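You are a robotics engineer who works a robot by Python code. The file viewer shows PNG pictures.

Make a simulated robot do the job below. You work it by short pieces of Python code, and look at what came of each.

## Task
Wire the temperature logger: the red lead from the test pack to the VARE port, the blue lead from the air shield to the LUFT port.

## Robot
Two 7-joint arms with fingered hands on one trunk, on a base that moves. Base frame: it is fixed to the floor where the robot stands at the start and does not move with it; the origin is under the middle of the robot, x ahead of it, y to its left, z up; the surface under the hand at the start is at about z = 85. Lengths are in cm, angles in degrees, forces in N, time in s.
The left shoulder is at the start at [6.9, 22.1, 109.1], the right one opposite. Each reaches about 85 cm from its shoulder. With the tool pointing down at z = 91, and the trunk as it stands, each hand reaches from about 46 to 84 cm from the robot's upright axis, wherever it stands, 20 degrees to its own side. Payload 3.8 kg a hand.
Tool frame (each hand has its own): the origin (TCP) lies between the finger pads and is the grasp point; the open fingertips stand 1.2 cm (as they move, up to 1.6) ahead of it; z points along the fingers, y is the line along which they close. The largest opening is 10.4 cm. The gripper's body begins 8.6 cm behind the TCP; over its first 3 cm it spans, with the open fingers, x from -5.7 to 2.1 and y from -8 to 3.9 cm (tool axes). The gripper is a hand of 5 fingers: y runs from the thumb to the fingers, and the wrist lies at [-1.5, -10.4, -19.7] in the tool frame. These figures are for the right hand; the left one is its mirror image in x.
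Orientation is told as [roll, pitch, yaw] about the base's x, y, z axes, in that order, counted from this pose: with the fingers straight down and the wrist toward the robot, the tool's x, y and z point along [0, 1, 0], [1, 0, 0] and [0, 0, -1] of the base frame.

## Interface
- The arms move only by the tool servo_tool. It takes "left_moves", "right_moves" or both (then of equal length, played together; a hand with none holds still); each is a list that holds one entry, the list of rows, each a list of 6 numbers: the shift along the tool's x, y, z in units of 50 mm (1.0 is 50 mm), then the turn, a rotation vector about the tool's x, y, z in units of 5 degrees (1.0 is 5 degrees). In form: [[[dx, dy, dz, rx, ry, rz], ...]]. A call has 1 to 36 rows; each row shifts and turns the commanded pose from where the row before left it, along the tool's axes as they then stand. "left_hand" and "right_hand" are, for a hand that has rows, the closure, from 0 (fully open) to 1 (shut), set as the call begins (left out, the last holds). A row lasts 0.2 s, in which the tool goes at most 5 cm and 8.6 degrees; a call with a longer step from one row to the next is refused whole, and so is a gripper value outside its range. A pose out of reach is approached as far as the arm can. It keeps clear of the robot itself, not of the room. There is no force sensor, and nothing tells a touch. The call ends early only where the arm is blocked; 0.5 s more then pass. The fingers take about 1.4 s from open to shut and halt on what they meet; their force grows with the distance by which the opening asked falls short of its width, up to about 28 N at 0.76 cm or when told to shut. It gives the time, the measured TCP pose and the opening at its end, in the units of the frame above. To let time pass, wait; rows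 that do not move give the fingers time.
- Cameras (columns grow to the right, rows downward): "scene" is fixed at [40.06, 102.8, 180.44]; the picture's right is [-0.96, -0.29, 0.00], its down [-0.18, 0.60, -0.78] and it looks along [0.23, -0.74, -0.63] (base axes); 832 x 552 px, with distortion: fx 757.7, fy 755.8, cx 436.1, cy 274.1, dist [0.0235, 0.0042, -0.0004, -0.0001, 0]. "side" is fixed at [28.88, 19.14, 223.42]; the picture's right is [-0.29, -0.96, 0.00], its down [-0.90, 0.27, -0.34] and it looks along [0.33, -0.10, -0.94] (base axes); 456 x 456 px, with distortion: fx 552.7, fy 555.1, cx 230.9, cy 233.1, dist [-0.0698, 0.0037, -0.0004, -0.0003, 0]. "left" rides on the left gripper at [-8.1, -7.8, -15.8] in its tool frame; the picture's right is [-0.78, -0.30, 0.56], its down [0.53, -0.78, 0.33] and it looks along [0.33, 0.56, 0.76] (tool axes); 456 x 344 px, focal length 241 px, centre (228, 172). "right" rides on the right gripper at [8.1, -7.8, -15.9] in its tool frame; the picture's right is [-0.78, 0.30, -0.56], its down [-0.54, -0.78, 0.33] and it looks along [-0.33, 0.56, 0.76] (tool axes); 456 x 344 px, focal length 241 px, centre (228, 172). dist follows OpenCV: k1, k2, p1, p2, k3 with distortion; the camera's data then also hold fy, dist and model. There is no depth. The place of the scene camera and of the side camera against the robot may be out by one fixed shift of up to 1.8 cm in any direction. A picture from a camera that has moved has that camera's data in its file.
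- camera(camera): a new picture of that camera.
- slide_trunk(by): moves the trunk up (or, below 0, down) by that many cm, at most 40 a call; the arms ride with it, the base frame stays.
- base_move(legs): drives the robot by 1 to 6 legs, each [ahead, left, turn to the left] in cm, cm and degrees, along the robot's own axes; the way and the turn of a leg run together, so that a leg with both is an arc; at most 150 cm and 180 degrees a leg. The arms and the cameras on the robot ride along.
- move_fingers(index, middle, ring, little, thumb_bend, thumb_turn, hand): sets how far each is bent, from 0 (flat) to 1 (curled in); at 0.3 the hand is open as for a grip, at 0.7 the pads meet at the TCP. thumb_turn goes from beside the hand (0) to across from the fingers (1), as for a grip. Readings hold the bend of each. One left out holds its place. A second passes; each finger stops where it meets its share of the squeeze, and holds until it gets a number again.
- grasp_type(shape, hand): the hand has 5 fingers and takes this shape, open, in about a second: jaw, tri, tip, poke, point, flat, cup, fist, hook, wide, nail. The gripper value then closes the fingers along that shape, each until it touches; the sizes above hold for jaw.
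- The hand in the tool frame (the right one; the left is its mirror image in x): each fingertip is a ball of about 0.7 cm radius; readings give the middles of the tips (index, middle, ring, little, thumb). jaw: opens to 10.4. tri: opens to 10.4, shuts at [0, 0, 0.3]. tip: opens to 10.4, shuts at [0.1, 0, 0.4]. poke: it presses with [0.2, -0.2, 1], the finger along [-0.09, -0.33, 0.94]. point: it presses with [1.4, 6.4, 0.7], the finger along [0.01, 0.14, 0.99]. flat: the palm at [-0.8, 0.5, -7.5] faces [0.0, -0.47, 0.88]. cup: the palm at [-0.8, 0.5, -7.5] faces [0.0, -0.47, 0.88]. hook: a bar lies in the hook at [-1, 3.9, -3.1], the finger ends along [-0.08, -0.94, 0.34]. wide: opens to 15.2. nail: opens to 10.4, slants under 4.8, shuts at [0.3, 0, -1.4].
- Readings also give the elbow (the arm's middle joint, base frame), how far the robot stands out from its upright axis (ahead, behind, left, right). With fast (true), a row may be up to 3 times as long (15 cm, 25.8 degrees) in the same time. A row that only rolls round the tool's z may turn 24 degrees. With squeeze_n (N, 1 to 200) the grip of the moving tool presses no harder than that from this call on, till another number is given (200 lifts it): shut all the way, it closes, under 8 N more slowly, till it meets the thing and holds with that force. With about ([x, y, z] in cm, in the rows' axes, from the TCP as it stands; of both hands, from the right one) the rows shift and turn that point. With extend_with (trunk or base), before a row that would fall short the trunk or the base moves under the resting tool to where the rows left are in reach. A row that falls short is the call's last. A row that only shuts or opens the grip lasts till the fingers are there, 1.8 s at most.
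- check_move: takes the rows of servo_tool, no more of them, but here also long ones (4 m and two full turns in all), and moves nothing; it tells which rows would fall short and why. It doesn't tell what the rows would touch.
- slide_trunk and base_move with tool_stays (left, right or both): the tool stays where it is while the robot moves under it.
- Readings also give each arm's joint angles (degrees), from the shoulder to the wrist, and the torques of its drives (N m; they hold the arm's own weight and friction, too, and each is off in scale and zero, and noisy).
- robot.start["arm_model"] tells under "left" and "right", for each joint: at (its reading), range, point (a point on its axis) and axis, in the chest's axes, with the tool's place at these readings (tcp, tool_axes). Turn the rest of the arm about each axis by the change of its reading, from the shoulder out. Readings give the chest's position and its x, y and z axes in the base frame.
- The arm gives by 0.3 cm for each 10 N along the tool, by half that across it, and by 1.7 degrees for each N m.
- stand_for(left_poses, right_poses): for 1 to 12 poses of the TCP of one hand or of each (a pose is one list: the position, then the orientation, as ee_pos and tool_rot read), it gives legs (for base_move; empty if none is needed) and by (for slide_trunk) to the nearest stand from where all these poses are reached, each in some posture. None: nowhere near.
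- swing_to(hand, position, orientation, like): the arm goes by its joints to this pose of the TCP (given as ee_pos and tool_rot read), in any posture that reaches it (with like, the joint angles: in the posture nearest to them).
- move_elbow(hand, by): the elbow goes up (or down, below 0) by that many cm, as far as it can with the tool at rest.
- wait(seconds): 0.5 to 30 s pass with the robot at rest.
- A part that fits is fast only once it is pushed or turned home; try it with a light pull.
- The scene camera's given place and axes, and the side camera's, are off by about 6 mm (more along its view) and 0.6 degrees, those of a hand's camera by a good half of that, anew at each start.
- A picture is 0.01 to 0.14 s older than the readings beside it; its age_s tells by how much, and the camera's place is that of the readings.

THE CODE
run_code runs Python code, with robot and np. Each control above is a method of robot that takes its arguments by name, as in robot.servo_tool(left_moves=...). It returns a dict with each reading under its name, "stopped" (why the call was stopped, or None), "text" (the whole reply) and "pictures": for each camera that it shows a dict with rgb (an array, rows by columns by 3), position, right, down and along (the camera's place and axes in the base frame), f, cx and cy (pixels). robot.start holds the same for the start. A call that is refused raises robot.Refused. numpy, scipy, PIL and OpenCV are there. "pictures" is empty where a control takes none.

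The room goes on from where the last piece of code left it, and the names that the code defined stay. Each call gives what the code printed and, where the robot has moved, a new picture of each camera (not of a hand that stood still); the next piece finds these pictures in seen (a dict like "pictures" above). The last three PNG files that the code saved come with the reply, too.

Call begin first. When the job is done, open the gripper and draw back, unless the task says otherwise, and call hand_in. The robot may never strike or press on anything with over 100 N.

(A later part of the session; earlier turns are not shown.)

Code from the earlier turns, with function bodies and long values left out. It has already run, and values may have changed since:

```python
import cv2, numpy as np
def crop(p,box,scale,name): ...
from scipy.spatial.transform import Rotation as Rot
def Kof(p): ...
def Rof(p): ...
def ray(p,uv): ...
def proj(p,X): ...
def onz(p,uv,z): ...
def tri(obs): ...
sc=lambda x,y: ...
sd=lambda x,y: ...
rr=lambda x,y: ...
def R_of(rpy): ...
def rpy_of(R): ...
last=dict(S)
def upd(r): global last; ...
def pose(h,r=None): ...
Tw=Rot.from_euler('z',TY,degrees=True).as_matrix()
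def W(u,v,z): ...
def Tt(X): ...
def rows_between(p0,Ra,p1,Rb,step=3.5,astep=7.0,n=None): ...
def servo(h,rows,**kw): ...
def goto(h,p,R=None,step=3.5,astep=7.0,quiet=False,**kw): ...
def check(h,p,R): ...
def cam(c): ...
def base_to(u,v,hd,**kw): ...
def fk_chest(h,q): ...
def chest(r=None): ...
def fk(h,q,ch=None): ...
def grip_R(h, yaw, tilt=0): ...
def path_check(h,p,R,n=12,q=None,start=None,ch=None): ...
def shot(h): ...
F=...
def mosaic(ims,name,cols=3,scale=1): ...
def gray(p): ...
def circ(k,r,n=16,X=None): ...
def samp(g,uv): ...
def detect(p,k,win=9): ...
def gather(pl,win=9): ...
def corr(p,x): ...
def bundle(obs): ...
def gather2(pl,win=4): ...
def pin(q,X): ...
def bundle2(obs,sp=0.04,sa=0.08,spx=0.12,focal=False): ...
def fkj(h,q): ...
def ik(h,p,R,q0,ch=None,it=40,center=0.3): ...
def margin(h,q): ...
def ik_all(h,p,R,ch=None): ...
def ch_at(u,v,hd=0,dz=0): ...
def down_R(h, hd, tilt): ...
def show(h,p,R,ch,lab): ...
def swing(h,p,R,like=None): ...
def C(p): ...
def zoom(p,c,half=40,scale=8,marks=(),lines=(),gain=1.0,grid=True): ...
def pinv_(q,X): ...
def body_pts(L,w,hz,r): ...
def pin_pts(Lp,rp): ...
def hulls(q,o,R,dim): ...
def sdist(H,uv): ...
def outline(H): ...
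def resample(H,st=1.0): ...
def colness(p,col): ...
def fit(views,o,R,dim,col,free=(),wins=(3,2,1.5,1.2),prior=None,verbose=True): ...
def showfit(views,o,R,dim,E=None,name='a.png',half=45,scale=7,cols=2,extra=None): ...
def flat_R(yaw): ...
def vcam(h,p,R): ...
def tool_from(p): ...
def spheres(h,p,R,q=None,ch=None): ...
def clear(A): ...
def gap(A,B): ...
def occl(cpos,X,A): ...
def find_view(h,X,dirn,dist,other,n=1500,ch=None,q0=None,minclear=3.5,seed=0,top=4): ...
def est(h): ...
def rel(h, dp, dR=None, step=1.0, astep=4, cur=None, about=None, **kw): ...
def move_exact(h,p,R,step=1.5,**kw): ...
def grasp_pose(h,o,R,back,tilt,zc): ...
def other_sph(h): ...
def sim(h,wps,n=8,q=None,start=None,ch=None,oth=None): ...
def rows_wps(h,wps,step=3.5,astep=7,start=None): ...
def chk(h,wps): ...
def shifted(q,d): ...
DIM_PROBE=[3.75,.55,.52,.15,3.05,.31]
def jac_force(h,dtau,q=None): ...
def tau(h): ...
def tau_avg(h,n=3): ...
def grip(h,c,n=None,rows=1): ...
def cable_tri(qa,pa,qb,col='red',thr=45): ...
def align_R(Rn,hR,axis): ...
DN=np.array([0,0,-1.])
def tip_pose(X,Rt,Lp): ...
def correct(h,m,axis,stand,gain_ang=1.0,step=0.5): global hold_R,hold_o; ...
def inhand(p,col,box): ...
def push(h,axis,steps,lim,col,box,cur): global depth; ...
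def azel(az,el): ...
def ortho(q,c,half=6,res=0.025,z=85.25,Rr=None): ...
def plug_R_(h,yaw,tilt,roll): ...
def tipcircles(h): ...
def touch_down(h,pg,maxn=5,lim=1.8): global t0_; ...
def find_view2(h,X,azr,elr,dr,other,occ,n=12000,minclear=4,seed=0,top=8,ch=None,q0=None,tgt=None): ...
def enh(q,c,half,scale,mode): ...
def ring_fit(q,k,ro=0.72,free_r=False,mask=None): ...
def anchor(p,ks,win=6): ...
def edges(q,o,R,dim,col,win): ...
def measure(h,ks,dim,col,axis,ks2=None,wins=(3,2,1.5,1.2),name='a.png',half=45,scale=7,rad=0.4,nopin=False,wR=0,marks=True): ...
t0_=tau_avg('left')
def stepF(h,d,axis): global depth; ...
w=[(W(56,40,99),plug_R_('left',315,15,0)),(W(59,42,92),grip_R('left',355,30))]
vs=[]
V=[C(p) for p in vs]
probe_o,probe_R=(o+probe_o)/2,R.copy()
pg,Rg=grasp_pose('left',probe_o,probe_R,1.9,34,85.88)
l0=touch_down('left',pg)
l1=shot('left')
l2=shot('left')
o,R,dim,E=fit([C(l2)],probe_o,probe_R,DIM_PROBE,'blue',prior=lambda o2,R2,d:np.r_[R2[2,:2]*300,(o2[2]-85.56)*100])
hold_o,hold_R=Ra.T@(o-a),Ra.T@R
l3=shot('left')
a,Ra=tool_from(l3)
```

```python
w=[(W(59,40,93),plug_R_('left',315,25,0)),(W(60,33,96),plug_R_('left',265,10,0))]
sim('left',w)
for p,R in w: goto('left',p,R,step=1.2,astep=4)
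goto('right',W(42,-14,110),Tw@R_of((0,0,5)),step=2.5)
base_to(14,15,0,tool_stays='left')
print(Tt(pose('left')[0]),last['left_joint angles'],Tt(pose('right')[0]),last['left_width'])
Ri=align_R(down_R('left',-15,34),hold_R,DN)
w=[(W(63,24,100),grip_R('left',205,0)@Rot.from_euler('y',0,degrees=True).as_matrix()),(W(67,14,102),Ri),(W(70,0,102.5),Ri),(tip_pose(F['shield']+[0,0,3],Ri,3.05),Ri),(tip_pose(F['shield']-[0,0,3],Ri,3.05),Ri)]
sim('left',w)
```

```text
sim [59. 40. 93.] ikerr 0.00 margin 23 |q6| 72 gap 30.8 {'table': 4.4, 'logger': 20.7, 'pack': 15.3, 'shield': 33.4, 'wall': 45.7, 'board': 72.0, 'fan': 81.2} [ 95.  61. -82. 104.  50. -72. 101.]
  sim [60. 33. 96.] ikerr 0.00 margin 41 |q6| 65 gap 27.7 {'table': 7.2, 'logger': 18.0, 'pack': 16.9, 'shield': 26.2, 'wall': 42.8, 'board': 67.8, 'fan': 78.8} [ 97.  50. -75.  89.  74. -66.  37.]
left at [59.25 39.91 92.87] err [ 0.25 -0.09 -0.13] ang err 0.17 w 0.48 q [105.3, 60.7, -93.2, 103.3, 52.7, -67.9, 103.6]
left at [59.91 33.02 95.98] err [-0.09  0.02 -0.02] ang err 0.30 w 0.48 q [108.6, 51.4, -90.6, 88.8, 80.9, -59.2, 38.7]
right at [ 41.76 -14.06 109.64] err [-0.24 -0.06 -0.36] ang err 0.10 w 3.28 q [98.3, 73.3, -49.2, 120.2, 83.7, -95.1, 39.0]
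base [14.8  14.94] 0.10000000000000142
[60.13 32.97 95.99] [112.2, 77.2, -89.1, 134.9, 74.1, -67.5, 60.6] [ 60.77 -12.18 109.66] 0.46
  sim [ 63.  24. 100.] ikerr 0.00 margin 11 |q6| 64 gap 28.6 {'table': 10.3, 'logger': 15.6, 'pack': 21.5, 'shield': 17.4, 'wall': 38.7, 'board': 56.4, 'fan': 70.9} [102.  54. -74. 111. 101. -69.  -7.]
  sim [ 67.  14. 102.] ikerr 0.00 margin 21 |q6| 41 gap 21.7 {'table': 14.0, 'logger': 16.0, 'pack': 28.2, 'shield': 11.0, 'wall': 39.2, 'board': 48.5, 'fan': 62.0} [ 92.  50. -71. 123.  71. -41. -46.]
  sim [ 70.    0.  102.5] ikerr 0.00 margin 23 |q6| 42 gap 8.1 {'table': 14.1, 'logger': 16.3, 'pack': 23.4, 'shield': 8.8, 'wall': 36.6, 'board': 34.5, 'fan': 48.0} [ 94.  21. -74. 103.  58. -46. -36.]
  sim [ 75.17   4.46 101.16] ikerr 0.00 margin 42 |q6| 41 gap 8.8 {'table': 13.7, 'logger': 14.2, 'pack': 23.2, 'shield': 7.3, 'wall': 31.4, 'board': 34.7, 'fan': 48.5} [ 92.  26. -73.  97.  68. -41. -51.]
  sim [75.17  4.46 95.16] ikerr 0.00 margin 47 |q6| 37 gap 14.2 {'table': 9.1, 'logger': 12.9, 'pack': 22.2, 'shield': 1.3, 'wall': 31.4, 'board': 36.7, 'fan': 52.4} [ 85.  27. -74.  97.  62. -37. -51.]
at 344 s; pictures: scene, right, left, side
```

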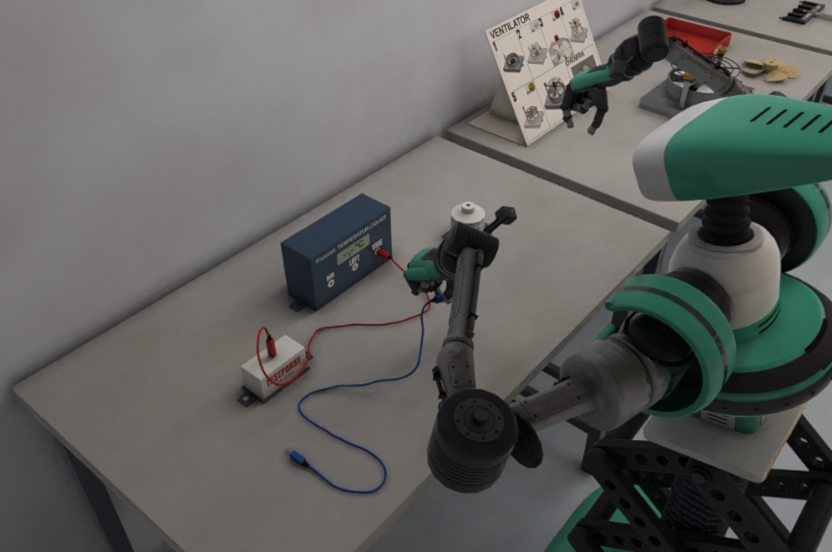

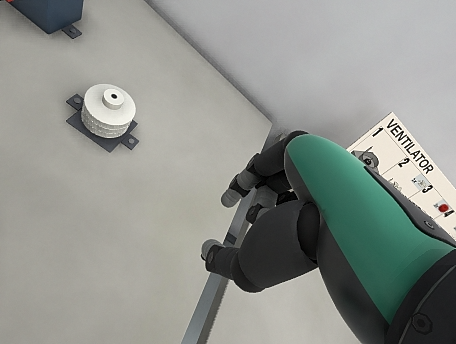

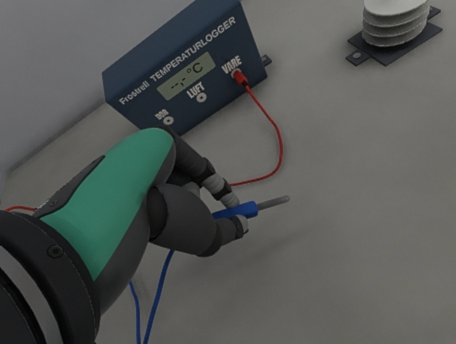

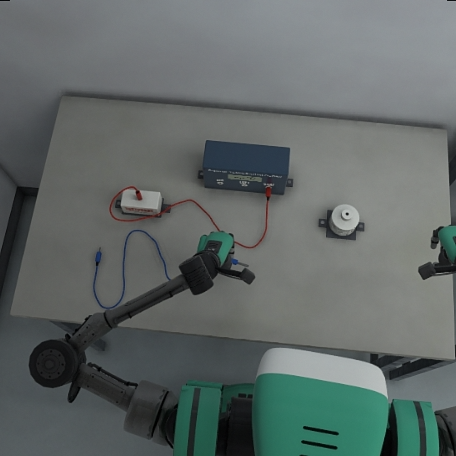

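```python
goto('right',W(62,-18,110),Tw@R_of((0,0,10)),step=2.5)
for p,R in w[:2]: goto('left',p,R,step=1.0,astep=4)
print(Tt(last['left_elbow']))
r1=shot('right');sh=cam('scene')
mosaic([zoom(sh,(440,270),100,3,gain=1.4)],'a.png',1)
```

```text
right at [ 62.16 -17.9  109.97] err [ 0.16  0.1  -0.03] ang err 0.41 w 3.28 q [98.0, 78.7, -49.5, 111.8, 89.1, -90.3, 22.1]
left at [ 62.81  24.1  100.04] err [-0.19  0.1   0.04] ang err 0.60 w 0.41 q [112.2, 55.7, -84.5, 111.5, 105.7, -63.8, -8.2]
left at [ 67.28  13.95 101.89] err [ 0.28 -0.05 -0.11] ang err 0.27 w 0.41 q [106.1, 51.6, -85.5, 122.5, 74.1, -33.8, -42.2]
[ 42.01  58.15 110.77]
at 353 s; pictures: scene, right, left, side, a.png
```

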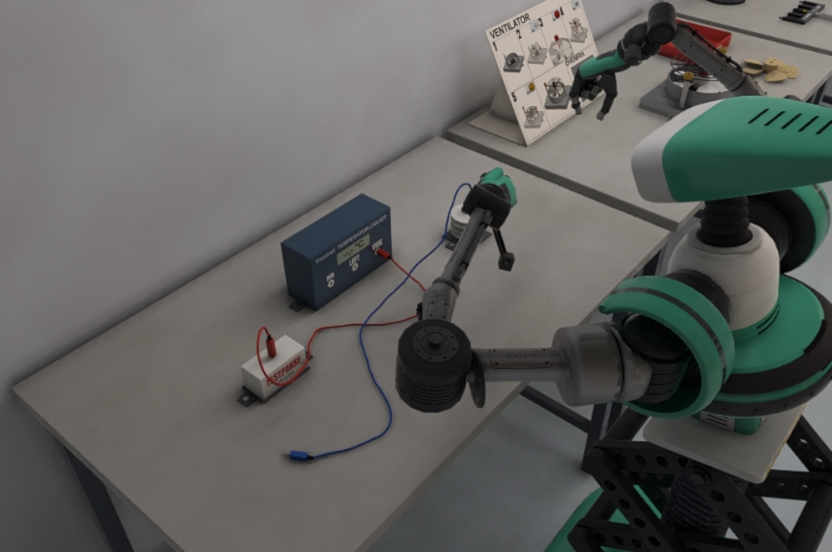

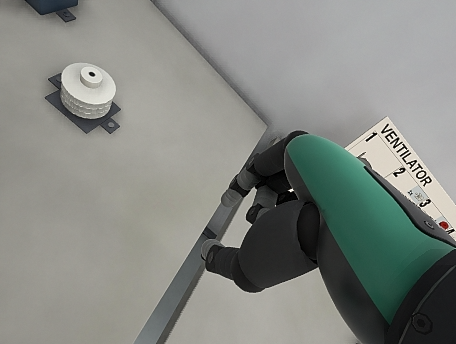

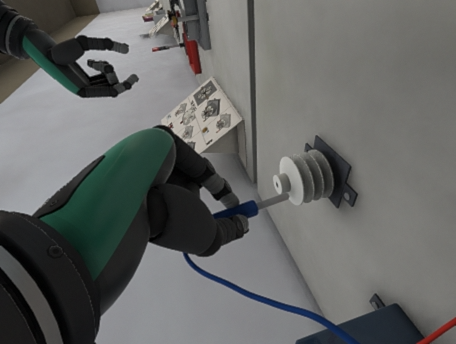

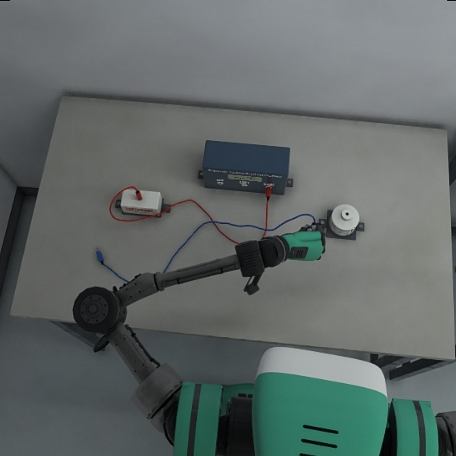

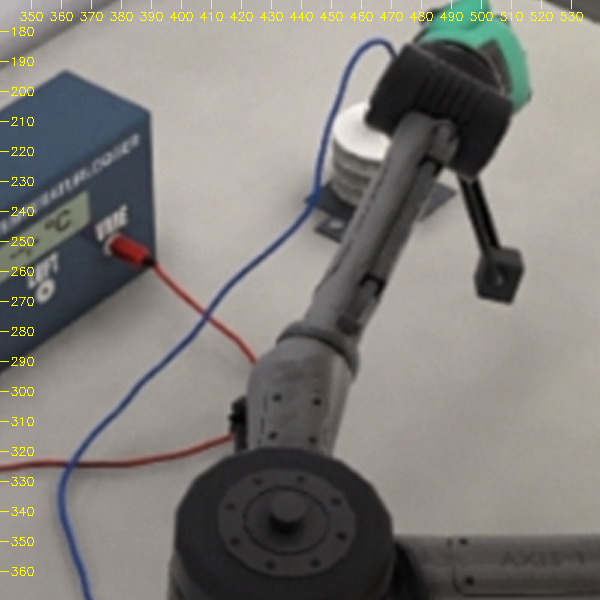

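```python
goto('left',W(68,1,102),Ri,step=0.8)
l1=move_exact('left',tip_pose(F['shield']+[0,0,2.5],Ri,3.05),Ri,step=0.8)
print(last['left_width'],Tt(last['left_elbow']))
oth=np.r_[other_sph('right'),spheres('left',tip_pose(F['shield']-[0,0,3],Ri,3.05),Ri)]
vw=find_view2('right',F['shield']+[0,0,1],(215,255),(12,35),(16,24),oth,spheres('left',tip_pose(F['shield'],Ri,3.05),Ri),n=3000,minclear=5)
```

```text
left at [ 67.9    1.18 101.95] err [-0.1   0.18 -0.05] ang err 0.27 w 0.41 q [104.4, 26.2, -84.8, 108.8, 57.5, -39.7, -25.3]
left cam-pose [ 75.24   4.36 100.63] err [ 0.07 -0.1  -0.03] ang [ 0.04  0.19 -0.05] ee err [-0.11 -0.2   0.  ]
0.44 [ 48.42  48.38 110.83]
[228.  32.  18.] [82.05 -7.13 92.58] [-11. -18.  42.] [ 79.  56. -62.  89.  80. -43. -15.] [108.  64.] {'table': 6.0, 'shield': 6.6} 5.9
[219.  25.  17.] [80.44 -7.78 91.82] [ -5. -29.  27.] [ 73.  64. -64. 102.  54. -29.  21.] [92. 74.] {'table': 5.0, 'shield': 7.1} 6.2
[226.  35.  19.] [81.74 -7.17 95.3 ] [-18. -18.  48.] [ 81.  57. -61.  92.  79. -45. -20.] [111.  76.] {'shield': 7.2} 6.7
[245.  35.  18.] [83.26 -4.87 91.53] [ -3. -14.  57.] [ 82.  42. -58.  66. 101. -60. -46.] [131.  77.] {'table': 5.0, 'shield': 5.2} 7.5
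[234.  27.  20.] [82.03 -7.92 92.9 ] [-16. -17.  54.] [ 79.  55. -59.  85.  91. -46. -37.] [139.  47.] {'table': 6.3, 'shield': 6.7} 7.5
[238.  33.  17.] [86.84 -2.78 99.17] [-41. -17.  74.] [ 83.  47. -59.  82.  90. -39. -59.] [81. 50.] {} 5.4
[234.  19.  19.] [83.75 -8.28 95.23] [-23. -33.  54.] [ 73.  60. -58.  90.  99. -24. -44.] [83. 49.] {} 8.7
[216.  26.  20.] [76.8  -9.24 91.93] [  0. -26.  20.] [ 73.  71. -64. 109.  55. -33.  30.] [102.  75.] {'table': 5.2} 8.1
at 360 s; pictures: scene, left, side
```

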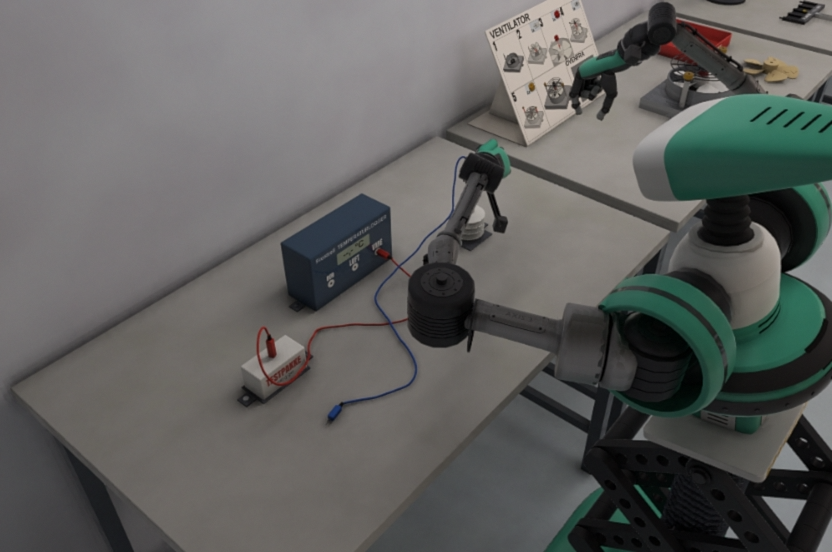

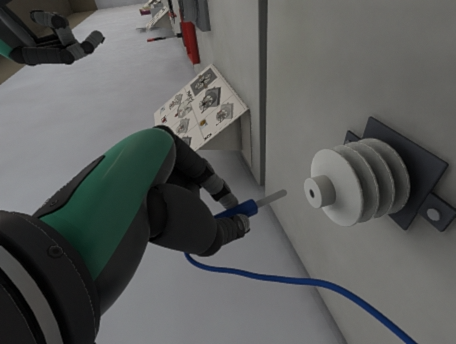

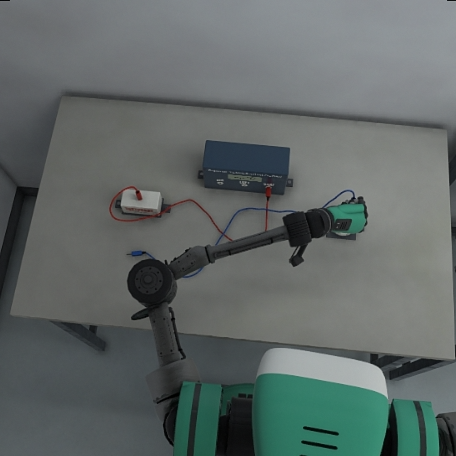

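```python
Rv=Tw@R_of((-3,-29,29));pv=W(79.5,-8.5,94.5)
c=vcam('right',pv,Rv);print(Tt(c['position']),proj(c,[F['shield'],F['shield']+[0,0,7]]))
w=[(W(76,-14,102),Tw@R_of((0,-15,20))),(pv,Rv)]
sim('right',w,oth=oth);t=chk('right',w)
for p,R in w: goto('right',p,R,step=2,astep=5)
print(Tt(last['right_elbow']),{k:v for k,v in clear(spheres('right',*pose('right'),last['right_joint angles'])).items() if v<12},gap(other_sph('left'),other_sph('right')))
m=measure('left',['shield'],DIM_PROBE,'blue',DN,wins=(5,3,2,1.5,1.2),half=50,scale=6,rad=0.37)
```

```text
[ 63.07  -7.41 104.09] [[ 70.02 115.92]
 [120.29  29.66]]
  sim [ 76. -14. 102.] ikerr 0.00 margin 29 |q6| 58 gap 13.2 {'table': 15.5, 'logger': 33.2, 'pack': 66.9, 'shield': 16.4, 'wall': 28.4, 'board': 15.7, 'fan': 19.5} [ 87.  69. -57. 101.  79. -58.  11.]
  sim [79.5 -8.5 94.5] ikerr 0.00 margin 41 |q6| 31 gap 8.2 {'table': 7.7, 'logger': 26.4, 'pack': 60.2, 'shield': 8.4, 'wall': 25.7, 'board': 16.3, 'fan': 19.3} [ 72.  66. -58. 102.  70. -31.   8.]
  check: every row is in reach
right at [ 76.16 -14.22 101.98] err [ 0.16 -0.22 -0.02] ang err 0.37 w 3.28 q [86.3, 69.0, -56.6, 100.7, 78.7, -58.6, 10.8]
right at [79.42 -8.29 94.66] err [-0.08  0.21  0.16] ang err 0.22 w 3.28 q [72.7, 66.9, -59.5, 103.0, 68.7, -30.2, 9.3]
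[ 33.74 -33.01 104.15] {'table': 7.9, 'shield': 8.2} 8.104987947849715
left anchor shift [[-2.08, 1.33]]
right anchor shift [[-2.34, -0.78]]
fit med|res| 0.12 [[58, 70], [82, 81]]
tip-hole [-0.35  0.01  2.34] axis [-0.07 -0.   -1.  ] axis hits at [-0.5   0.01  0.  ] | in hand [-1.71 -0.09  1.57] [-0.86 -0.    0.51]
at 364 s; pictures: scene, right, side, a.png
```

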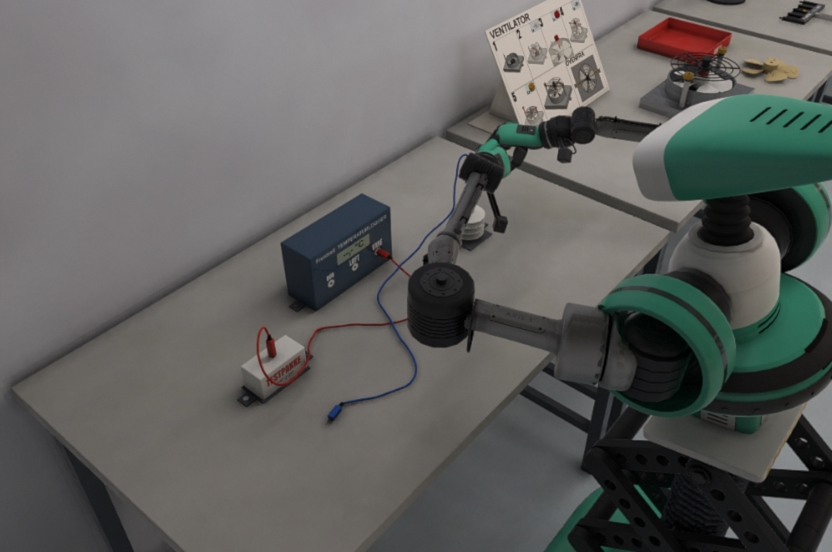

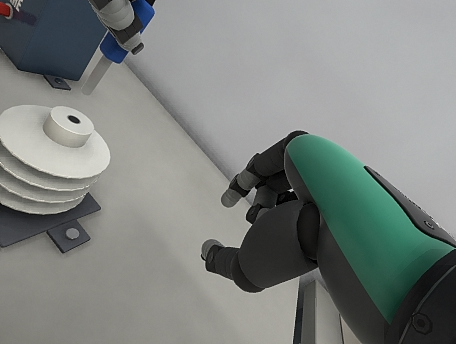

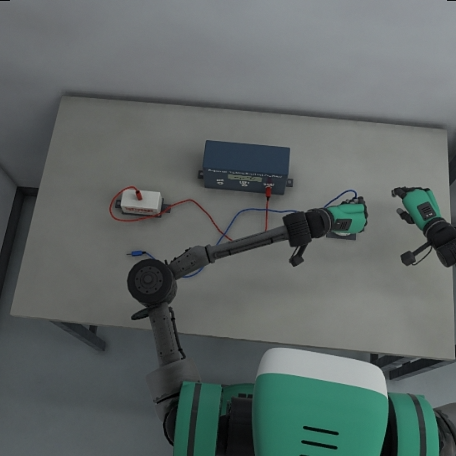

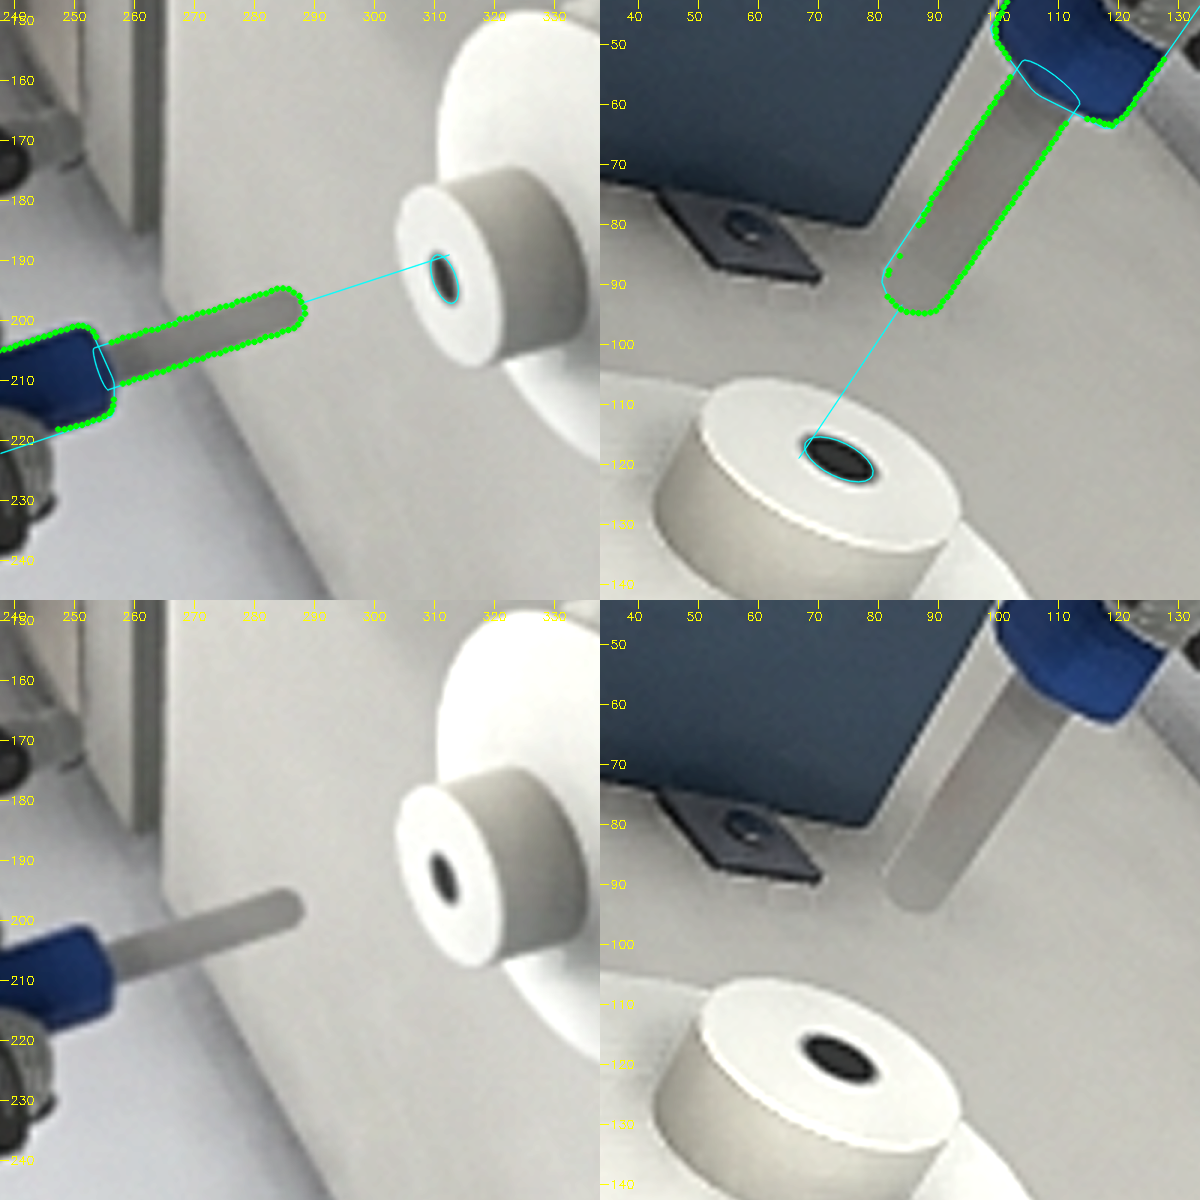

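```python
correct('left',m,DN,1.0,1.0)
m=measure('left',['shield'],DIM_PROBE,'blue',DN,half=30,scale=10,rad=0.37)
for i in range(4):
    correct('left',m,DN,0.45,0.7 if i==0 else 0)
    m=measure('left',['shield'],DIM_PROBE,'blue',DN,half=30,scale=10,rad=0.37)
    if np.linalg.norm((m['tip']-m['X'])[:2])<0.045: break
print(last['left_width'],last['left_fingertips'][0],last['left_fingertips'][4])
```

```text
left anchor shift [[-1.83, 1.3]]
right anchor shift [[-2.35, -0.87]]
fit med|res| 0.15 [[58, 68], [70, 76]]
tip-hole [-0.14  0.02  0.99] axis [-0.    0.01 -1.  ] axis hits at [-0.14  0.03  0.  ] | in hand [-1.66 -0.06  1.66] [-0.86 -0.01  0.51]
left anchor shift [[-1.28, 0.77]]
right anchor shift [[-2.19, -0.9]]
fit med|res| 0.16 [[58, 67], [66, 73]]
tip-hole [0.04 0.05 0.47] axis [ 0.01  0.   -1.  ] axis hits at [0.04 0.05 0.  ] | in hand [-1.59 -0.07  1.69] [-0.86 -0.01  0.51]
left anchor shift [[-0.88, 0.89]]
right anchor shift [[-2.17, -0.87]]
fit med|res| 0.12 [[57, 70], [66, 77]]
tip-hole [ 0.01 -0.01  0.46] axis [-0.01  0.01 -1.  ] axis hits at [ 0.01 -0.01  0.  ] | in hand [-1.66 -0.07  1.64] [-0.87 -0.01  0.5 ]
0.61 [-0.24, 0.95, 0.34] [-0.11, -1.19, 0.25]
at 368 s; pictures: scene, left, side, a.png
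```

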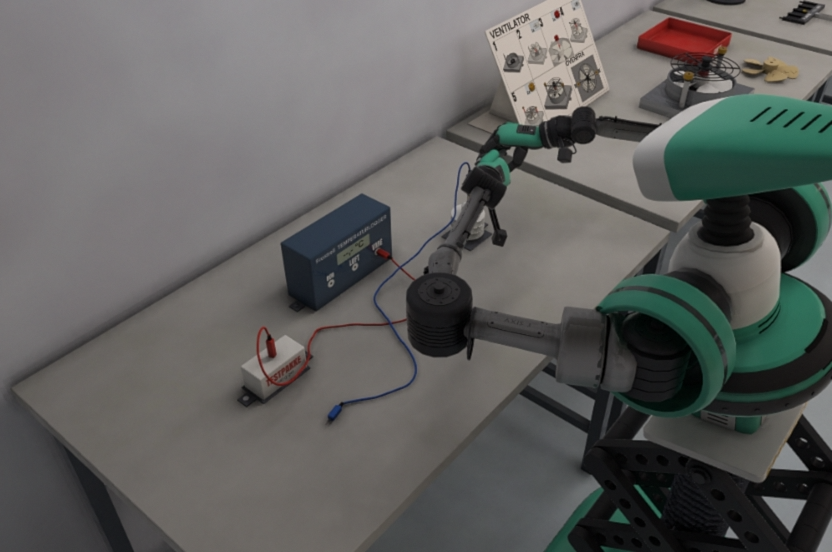

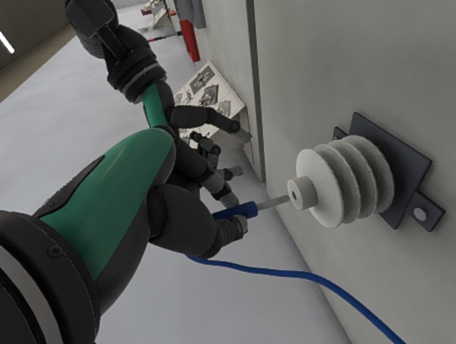

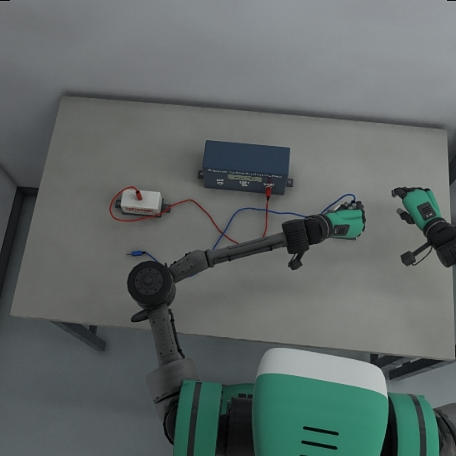

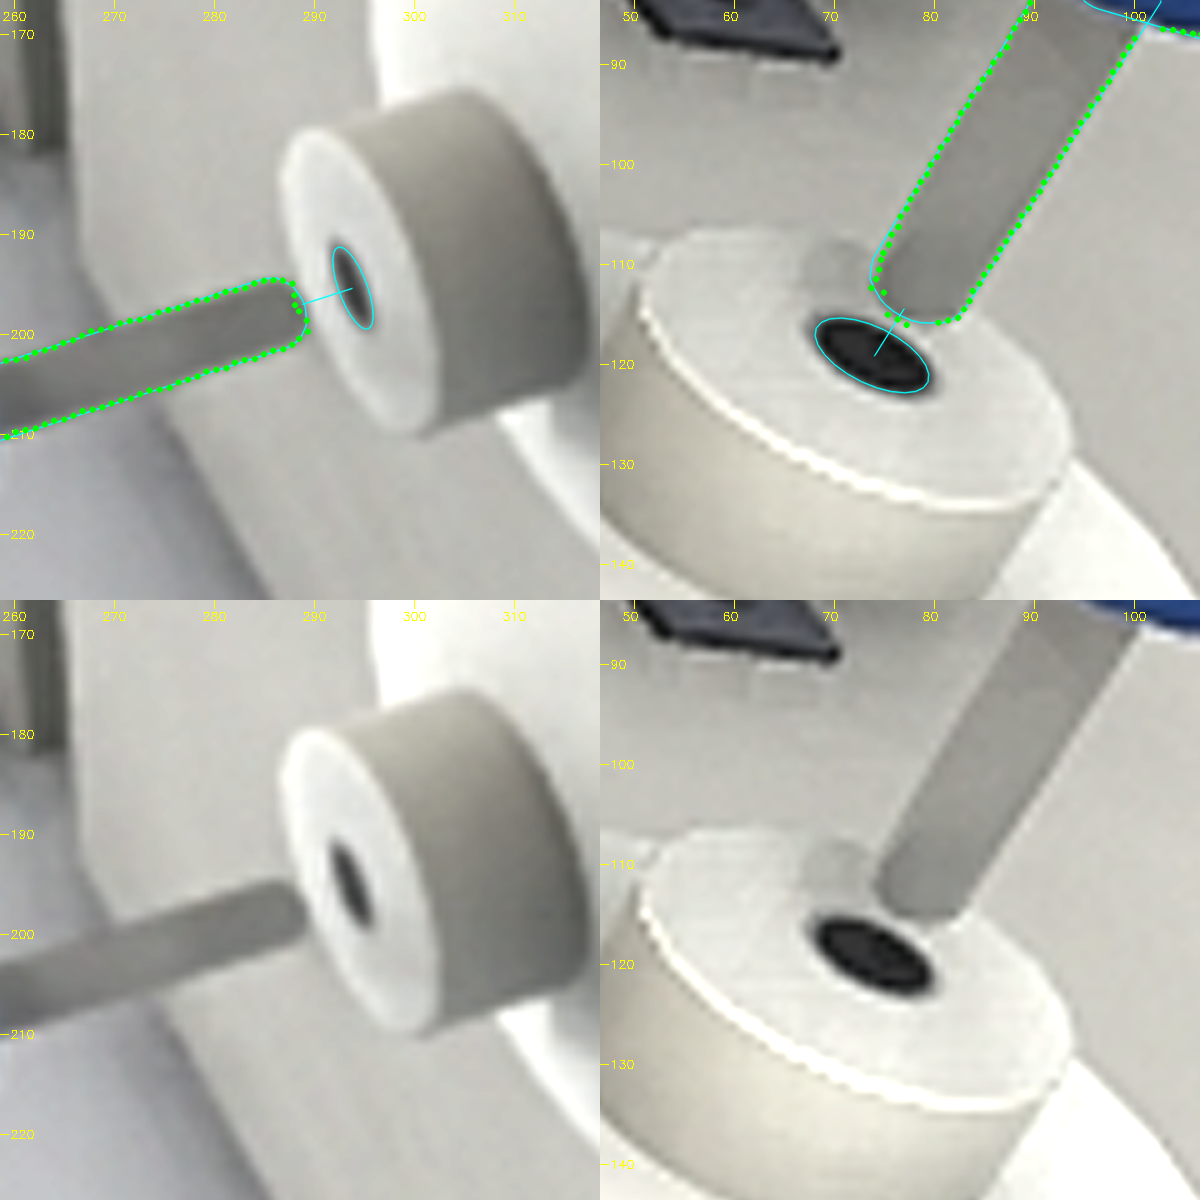

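```python
t0_=tau_avg('left');depth=0;cur=(m['a'],m['Ra']);BOX=(208,192,262,225);qv_sh=m['qv']
print(inhand(m['qw'],'blue',BOX))
ims=push('left',DN,[0.3]*5,4,'blue',BOX,cur)
if len(ims)==5: ims=push('left',DN,[0.35]*6,9,'blue',BOX,cur)
r1=shot('right')
mosaic([zoom(ims[-1],(255,207),35,9,gain=1.5),zoom(r1,(85,105),35,9,gain=1.1)],'a.png',2)
```

```text
[240.9  210.19 199.8 ]
cmd 0.30 moved [ 0.01 -0.08 -0.17] F [ 0.2 -0.2 -0.3] blob [241.48 210.05 188.15] 0.62
cmd 0.60 moved [-0.09 -0.08 -0.62] F [0.1 0.7 0.4] blob [244.07 209.34 172.85] 0.63
cmd 0.90 moved [-0.14  0.01 -0.87] F [-0.1  0.6  0.1] blob [242.74 209.78 229.7 ] 0.62
cmd 1.20 moved [ 0.03 -0.   -1.13] F [ 0.4  0.1 -0.1] blob [242.58 209.59 192.35] 0.62
cmd 1.50 moved [-0.13 -0.04 -1.46] F [0.5 0.  1.3] blob [242.66 209.71 172.5 ] 0.62
cmd 1.85 moved [-0.07 -0.1  -1.83] F [0.2 1.  1. ] blob [241.95 209.92 202.35] 0.76
cmd 2.20 moved [-0.05 -0.03 -2.28] F [0.9 0.5 1.8] blob [242.46 209.61 136.95] 0.51
cmd 2.55 moved [ 0.03 -0.27 -2.43] F [0.  1.7 4.3] blob [240.2  210.41 221.  ] 0.5
cmd 2.90 moved [ 0.03 -0.18 -2.58] F [0.1 2.6 7.3] blob [241.03 210.19 152.7 ] 0.45
cmd 3.25 moved [-0.   -0.18 -2.85] F [0.7 2.4 6. ] blob [241.11 210.22 130.15] 0.44
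cmd 3.60 moved [-0.18 -0.04 -3.3 ] F [1.2 1.3 5.2] blob [241.89 209.93  96.7 ] 0.45
at 389 s; pictures: scene, left, side, a.png
```

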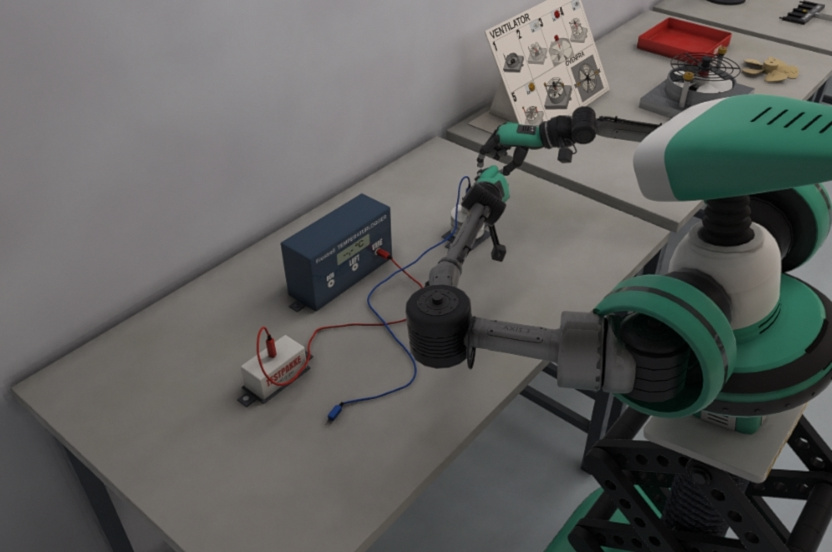

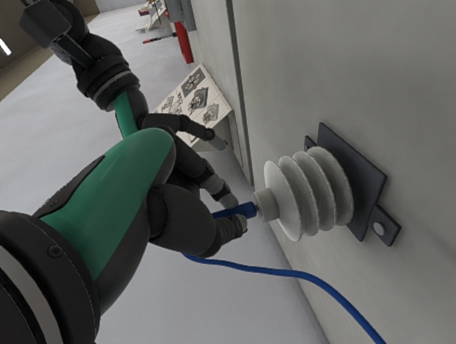

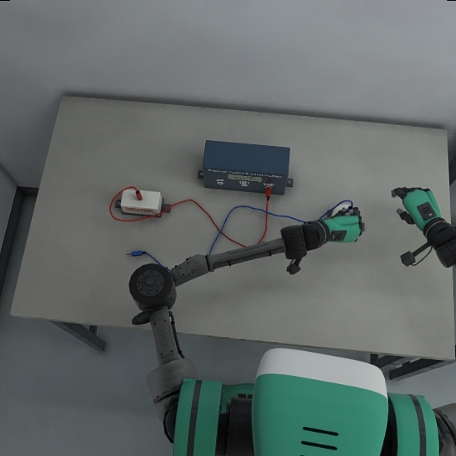

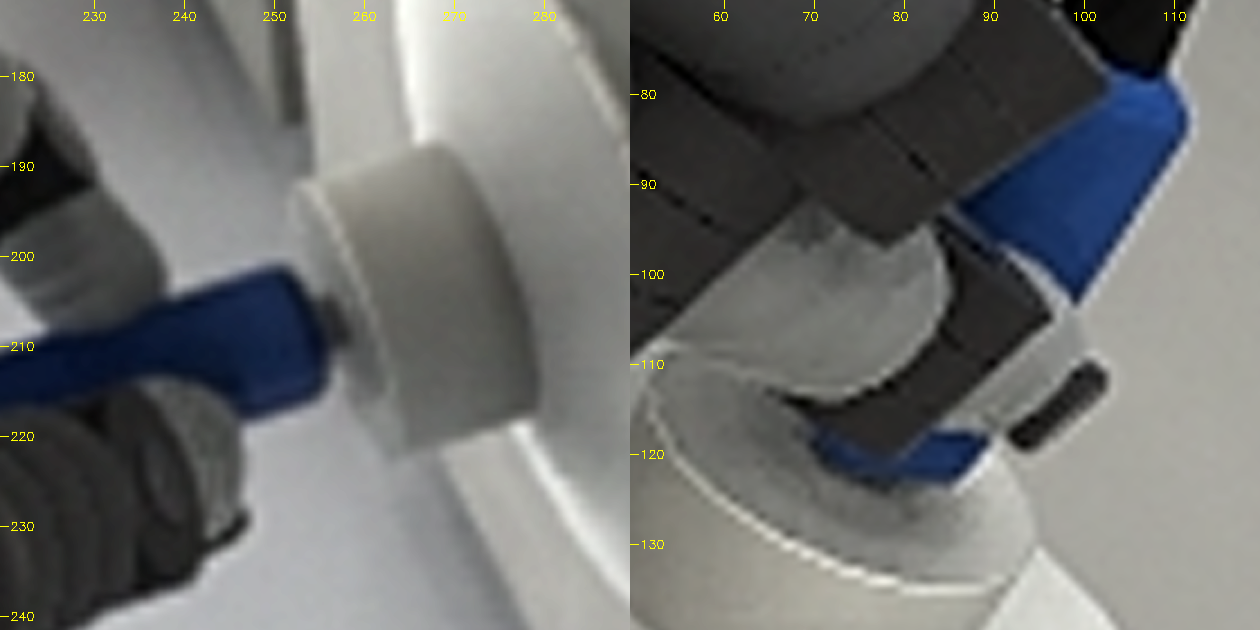

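```python
rs_=[];ls_=[]
for i in range(6):
    ims=push('left',DN,[0.2],99,'blue',BOX,cur);ls_.append(ims[-1]);rs_.append(shot('right'))
    if jac_force('left',tau('left')-t0_)[2]>13.5: break
mosaic([zoom(p,(255,207),14,8,gain=1.5) for p in ls_]+[np.zeros((224,224,3),np.uint8)]*(6-len(ls_))+[zoom(p,(82,118),14,8,gain=1.1) for p in rs_],'a.png',6)
```

```text
cmd 3.80 moved [ 0.02  0.   -3.47] F [1.7 0.6 5. ] blob [240.19 210.31  97.9 ] 0.45
cmd 4.00 moved [-0.19  0.03 -3.46] F [2.7 0.1 7.3] blob [240.25 210.39  79.25] 0.45
cmd 4.20 moved [-0.07 -0.06 -3.69] F [ 3.9  0.8 10.1] blob [239.57 210.8  108.65] 0.45
cmd 4.40 moved [-0.09  0.06 -3.66] F [ 2.6  1.9 13.3] blob [238.82 210.78  67.05] 0.43
cmd 4.60 moved [-0.09  0.05 -3.66] F [ 2.   2.5 13.8] blob [238.81 210.6   80.05] 0.43
at 396 s; pictures: scene, left, side, a.png
```

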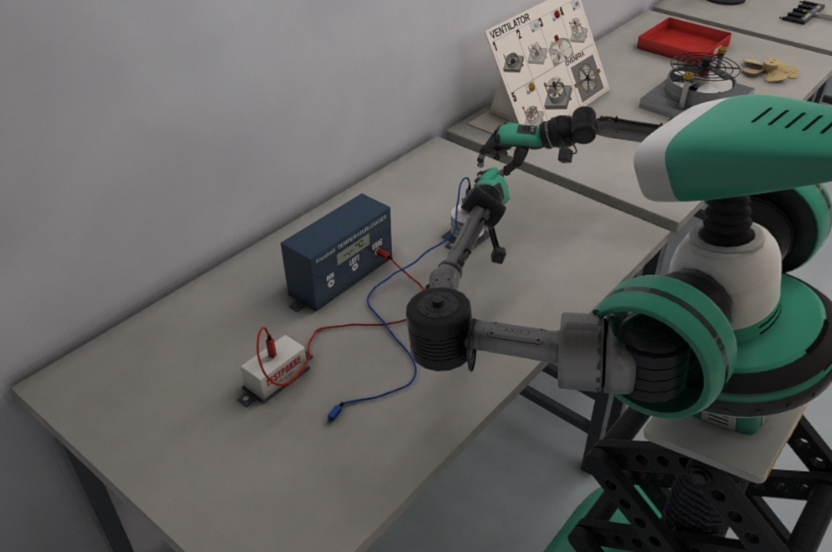

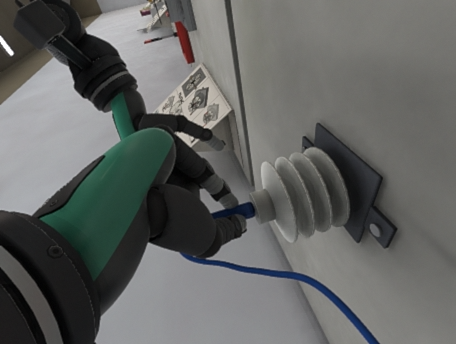

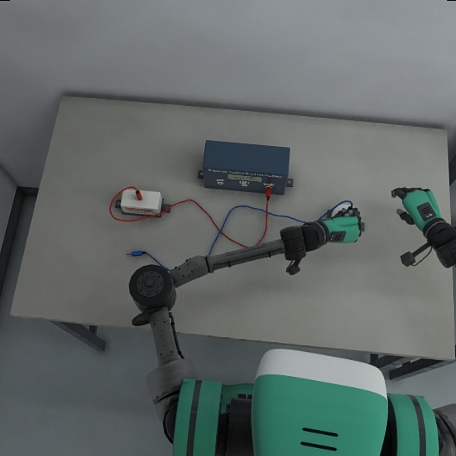

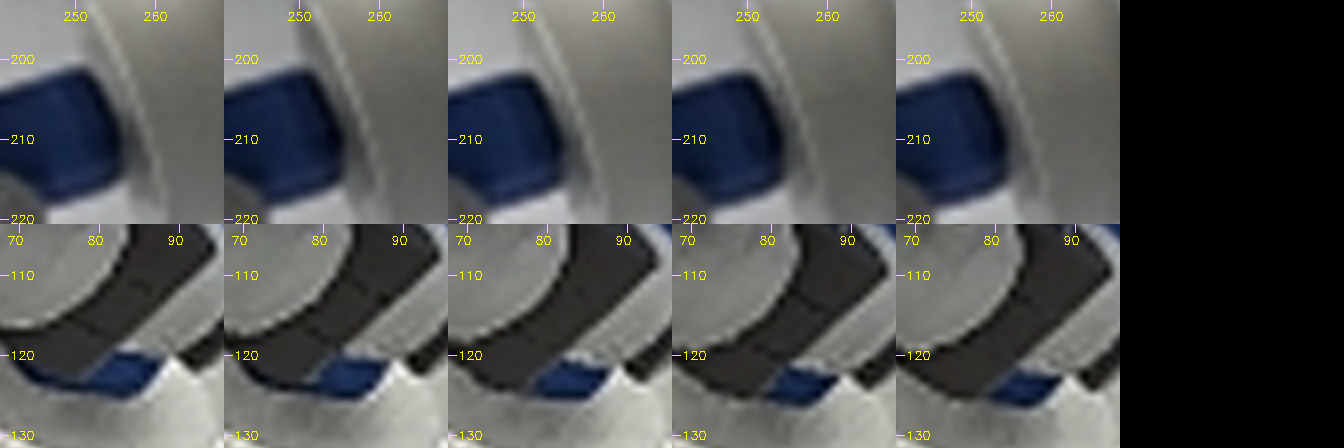

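```python
stepF('left',-0.8,DN)
for i in range(5):
    Fv=stepF('left',-0.1,DN)
    if Fv[2]<-1.2: break
rp=shot('right')
stepF('left',0.8,DN);rq=shot('right')
stepF('left',-0.55,DN)
grip('left',0.72,None,3)
p,a,Ra=est('left');back=-(Ra[:,2]*[1,1,0]);back/=np.linalg.norm(back)
rel('left',back*3.5+[0,0,0.5],cur=(a,Ra),step=0.7)
r2=shot('right');l2=shot('left')
qr2=shifted(C(r2),(-2.17,-0.87))
mosaic([zoom(rp,(90,105),35,6),zoom(rq,(90,105),35,6),zoom(qr2,(90,105),35,6,lines=[outline(hulls(qr2,F['shield'],m['R'],DIM_PROBE)[0])])],'a.png',3)
```

```text
cmd 3.80 F [0.2 2.9 5.1] 0.42
cmd 3.70 F [0.3 2.4 4.7] 0.42
cmd 3.60 F [-0.3  2.5  3.4] 0.43
cmd 3.50 F [-0.1  2.3  1.8] 0.42
cmd 3.40 F [ 0.8  0.3 -1.2] 0.56
cmd 4.20 F [1.8 1.5 8. ] 0.51
cmd 3.65 F [1.2 1.1 2.6] 0.44
left width 2.88 [0.04, 2.19, 0.44] [0.02, -2.31, 0.34] [0.58, 0.94, 0.96, 0.97, 0.59, 1.0]
at 412 s; pictures: scene, left, side, a.png
```

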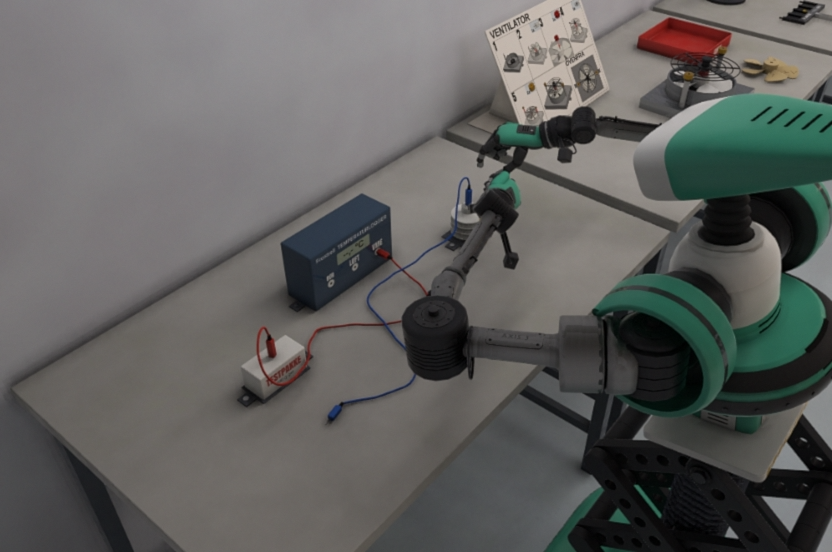

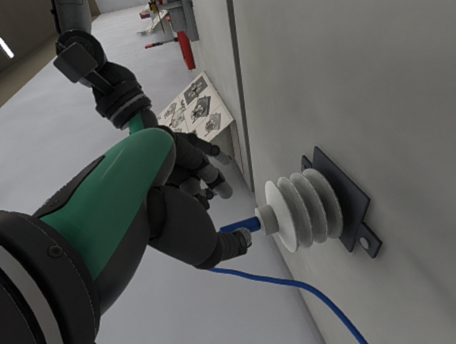

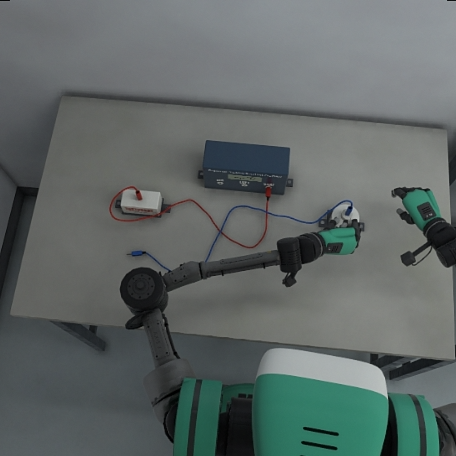

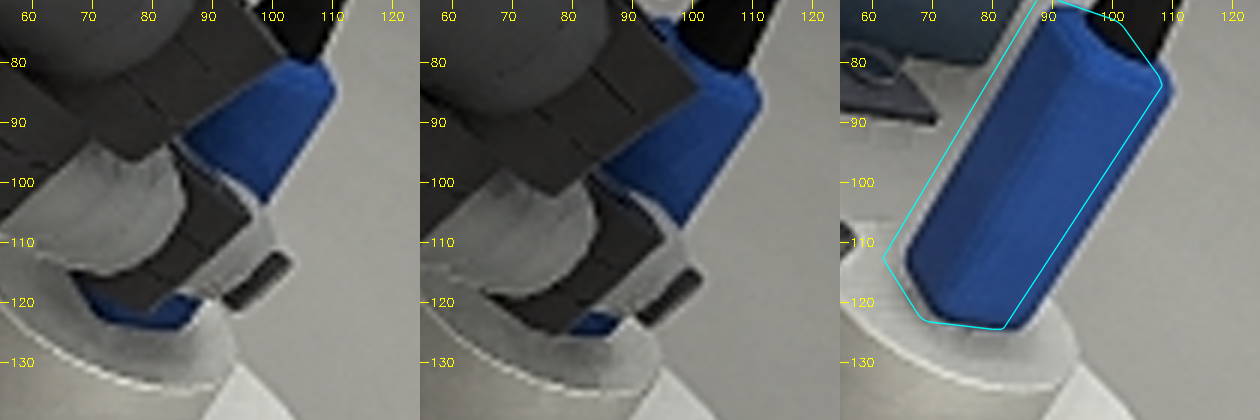

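```python
def shift_of(p1,p2,box):
    x0,y0,x1,y1=box;a=gray(p1)[y0:y1,x0:x1].astype(np.float32);b=gray(p2)[y0:y1,x0:x1].astype(np.float32)
    M=np.eye(2,3,dtype=np.float32);cc,M=cv2.findTransformECC(a,b,M,cv2.MOTION_TRANSLATION,(3,100,1e-5),None,1);return M[:,2].round(2),round(cc,3)
for n_,b in[('screw tab',(45,215,100,258)),('discs',(60,160,115,210)),('cap low',(40,130,100,152)),('logger tab',(40,72,74,92)),('red plug',(0,0,25,25))]: print(n_,shift_of(qv_sh,r2,b))
print(Tt(qv_sh['raw']['position']),Tt(r2['position']))
mosaic([zoom(qv_sh,(75,130),50,6),zoom(r2,(75,130),50,6)],'a.png',2)
```

```text
screw tab (array([0.45, 0.22], dtype=float32), 0.942)
discs (array([0.41, 0.37], dtype=float32), 0.959)
cap low (array([ 0.61, -0.01], dtype=float32), 0.731)
logger tab (array([0.22, 0.26], dtype=float32), 0.957)
Traceback (most recent call last):
  File "code88", line 5, in <module>
    for n_,b in[('screw tab',(45,215,100,258)),('discs',(60,160,115,210)),('cap low',(40,130,100,152)),('logger tab',(40,72,74,92)),('red plug',(0,0,25,25))]: print(n_,shift_of(qv_sh,r2,b))
                                                                                                                                                                        ~~~~~~~~^^^^^^^^^^^^
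  File "code88", line 4, in shift_of
    M=np.eye(2,3,dtype=np.float32);cc,M=cv2.findTransformECC(a,b,M,cv2.MOTION_TRANSLATION,(3,100,1e-5),None,1);return M[:,2].round(2),round(cc,3)
                                        ~~~~~~~~~~~~~~~~~~~~^^^^^^^^^^^^^^^^^^^^^^^^^^^^^^^^^^^^^^^^^^^^^^^^^^
cv2.error: OpenCV(4.12.0) /io/opencv/modules/video/src/ecc.cpp:589: error: (-7:Iterations do not converge) The algorithm stopped before its convergence. The correlation is going to be minimized. Images may be uncorrelated or non-overlapped in function 'findTransformECC'
at 412 s; pictures: none, as the robot has not moved
```

```python
print(Tt(qv_sh['raw']['position']),Tt(r2['position']),proj(qv_sh,F['shield']),proj(qr2,F['shield']))
q2=shifted(qv_sh,(0.5,0.25));q2['rgb']=r2['rgb'];q2['nopin']=True
rim=lambda q:pinv_(q,circ('shield',1.4,36)[list(range(36))+[0]])
o,R,dim,E=fit([q2],F['shield'].copy(),m['R'],DIM_PROBE,'blue',prior=lambda o2,R2,d:np.r_[((o2-F['shield'])@azel(222,0))*100,(R2[:,0]@azel(222,0))*1000]);print(Tt(o-F['shield']),Tt(R[:,0]))
mosaic([zoom(qv_sh,(80,110),40,8,lines=[rim(qv_sh)]),zoom(r2,(80,110),40,8,lines=[rim(q2),outline(hulls(q2,F['shield'],m['R'],DIM_PROBE)[0])])],'a.png',2)
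```

```text
[ 62.3   -7.33 104.19] [ 62.39  -7.31 104.23] [ 73.79 119.03] [ 71.68 118.81]
fit med|res| 0.26 [[124, 0]]
[ 0.02 -0.02  0.  ] [-0.  0. -1.]
at 412 s; pictures: a.png
```

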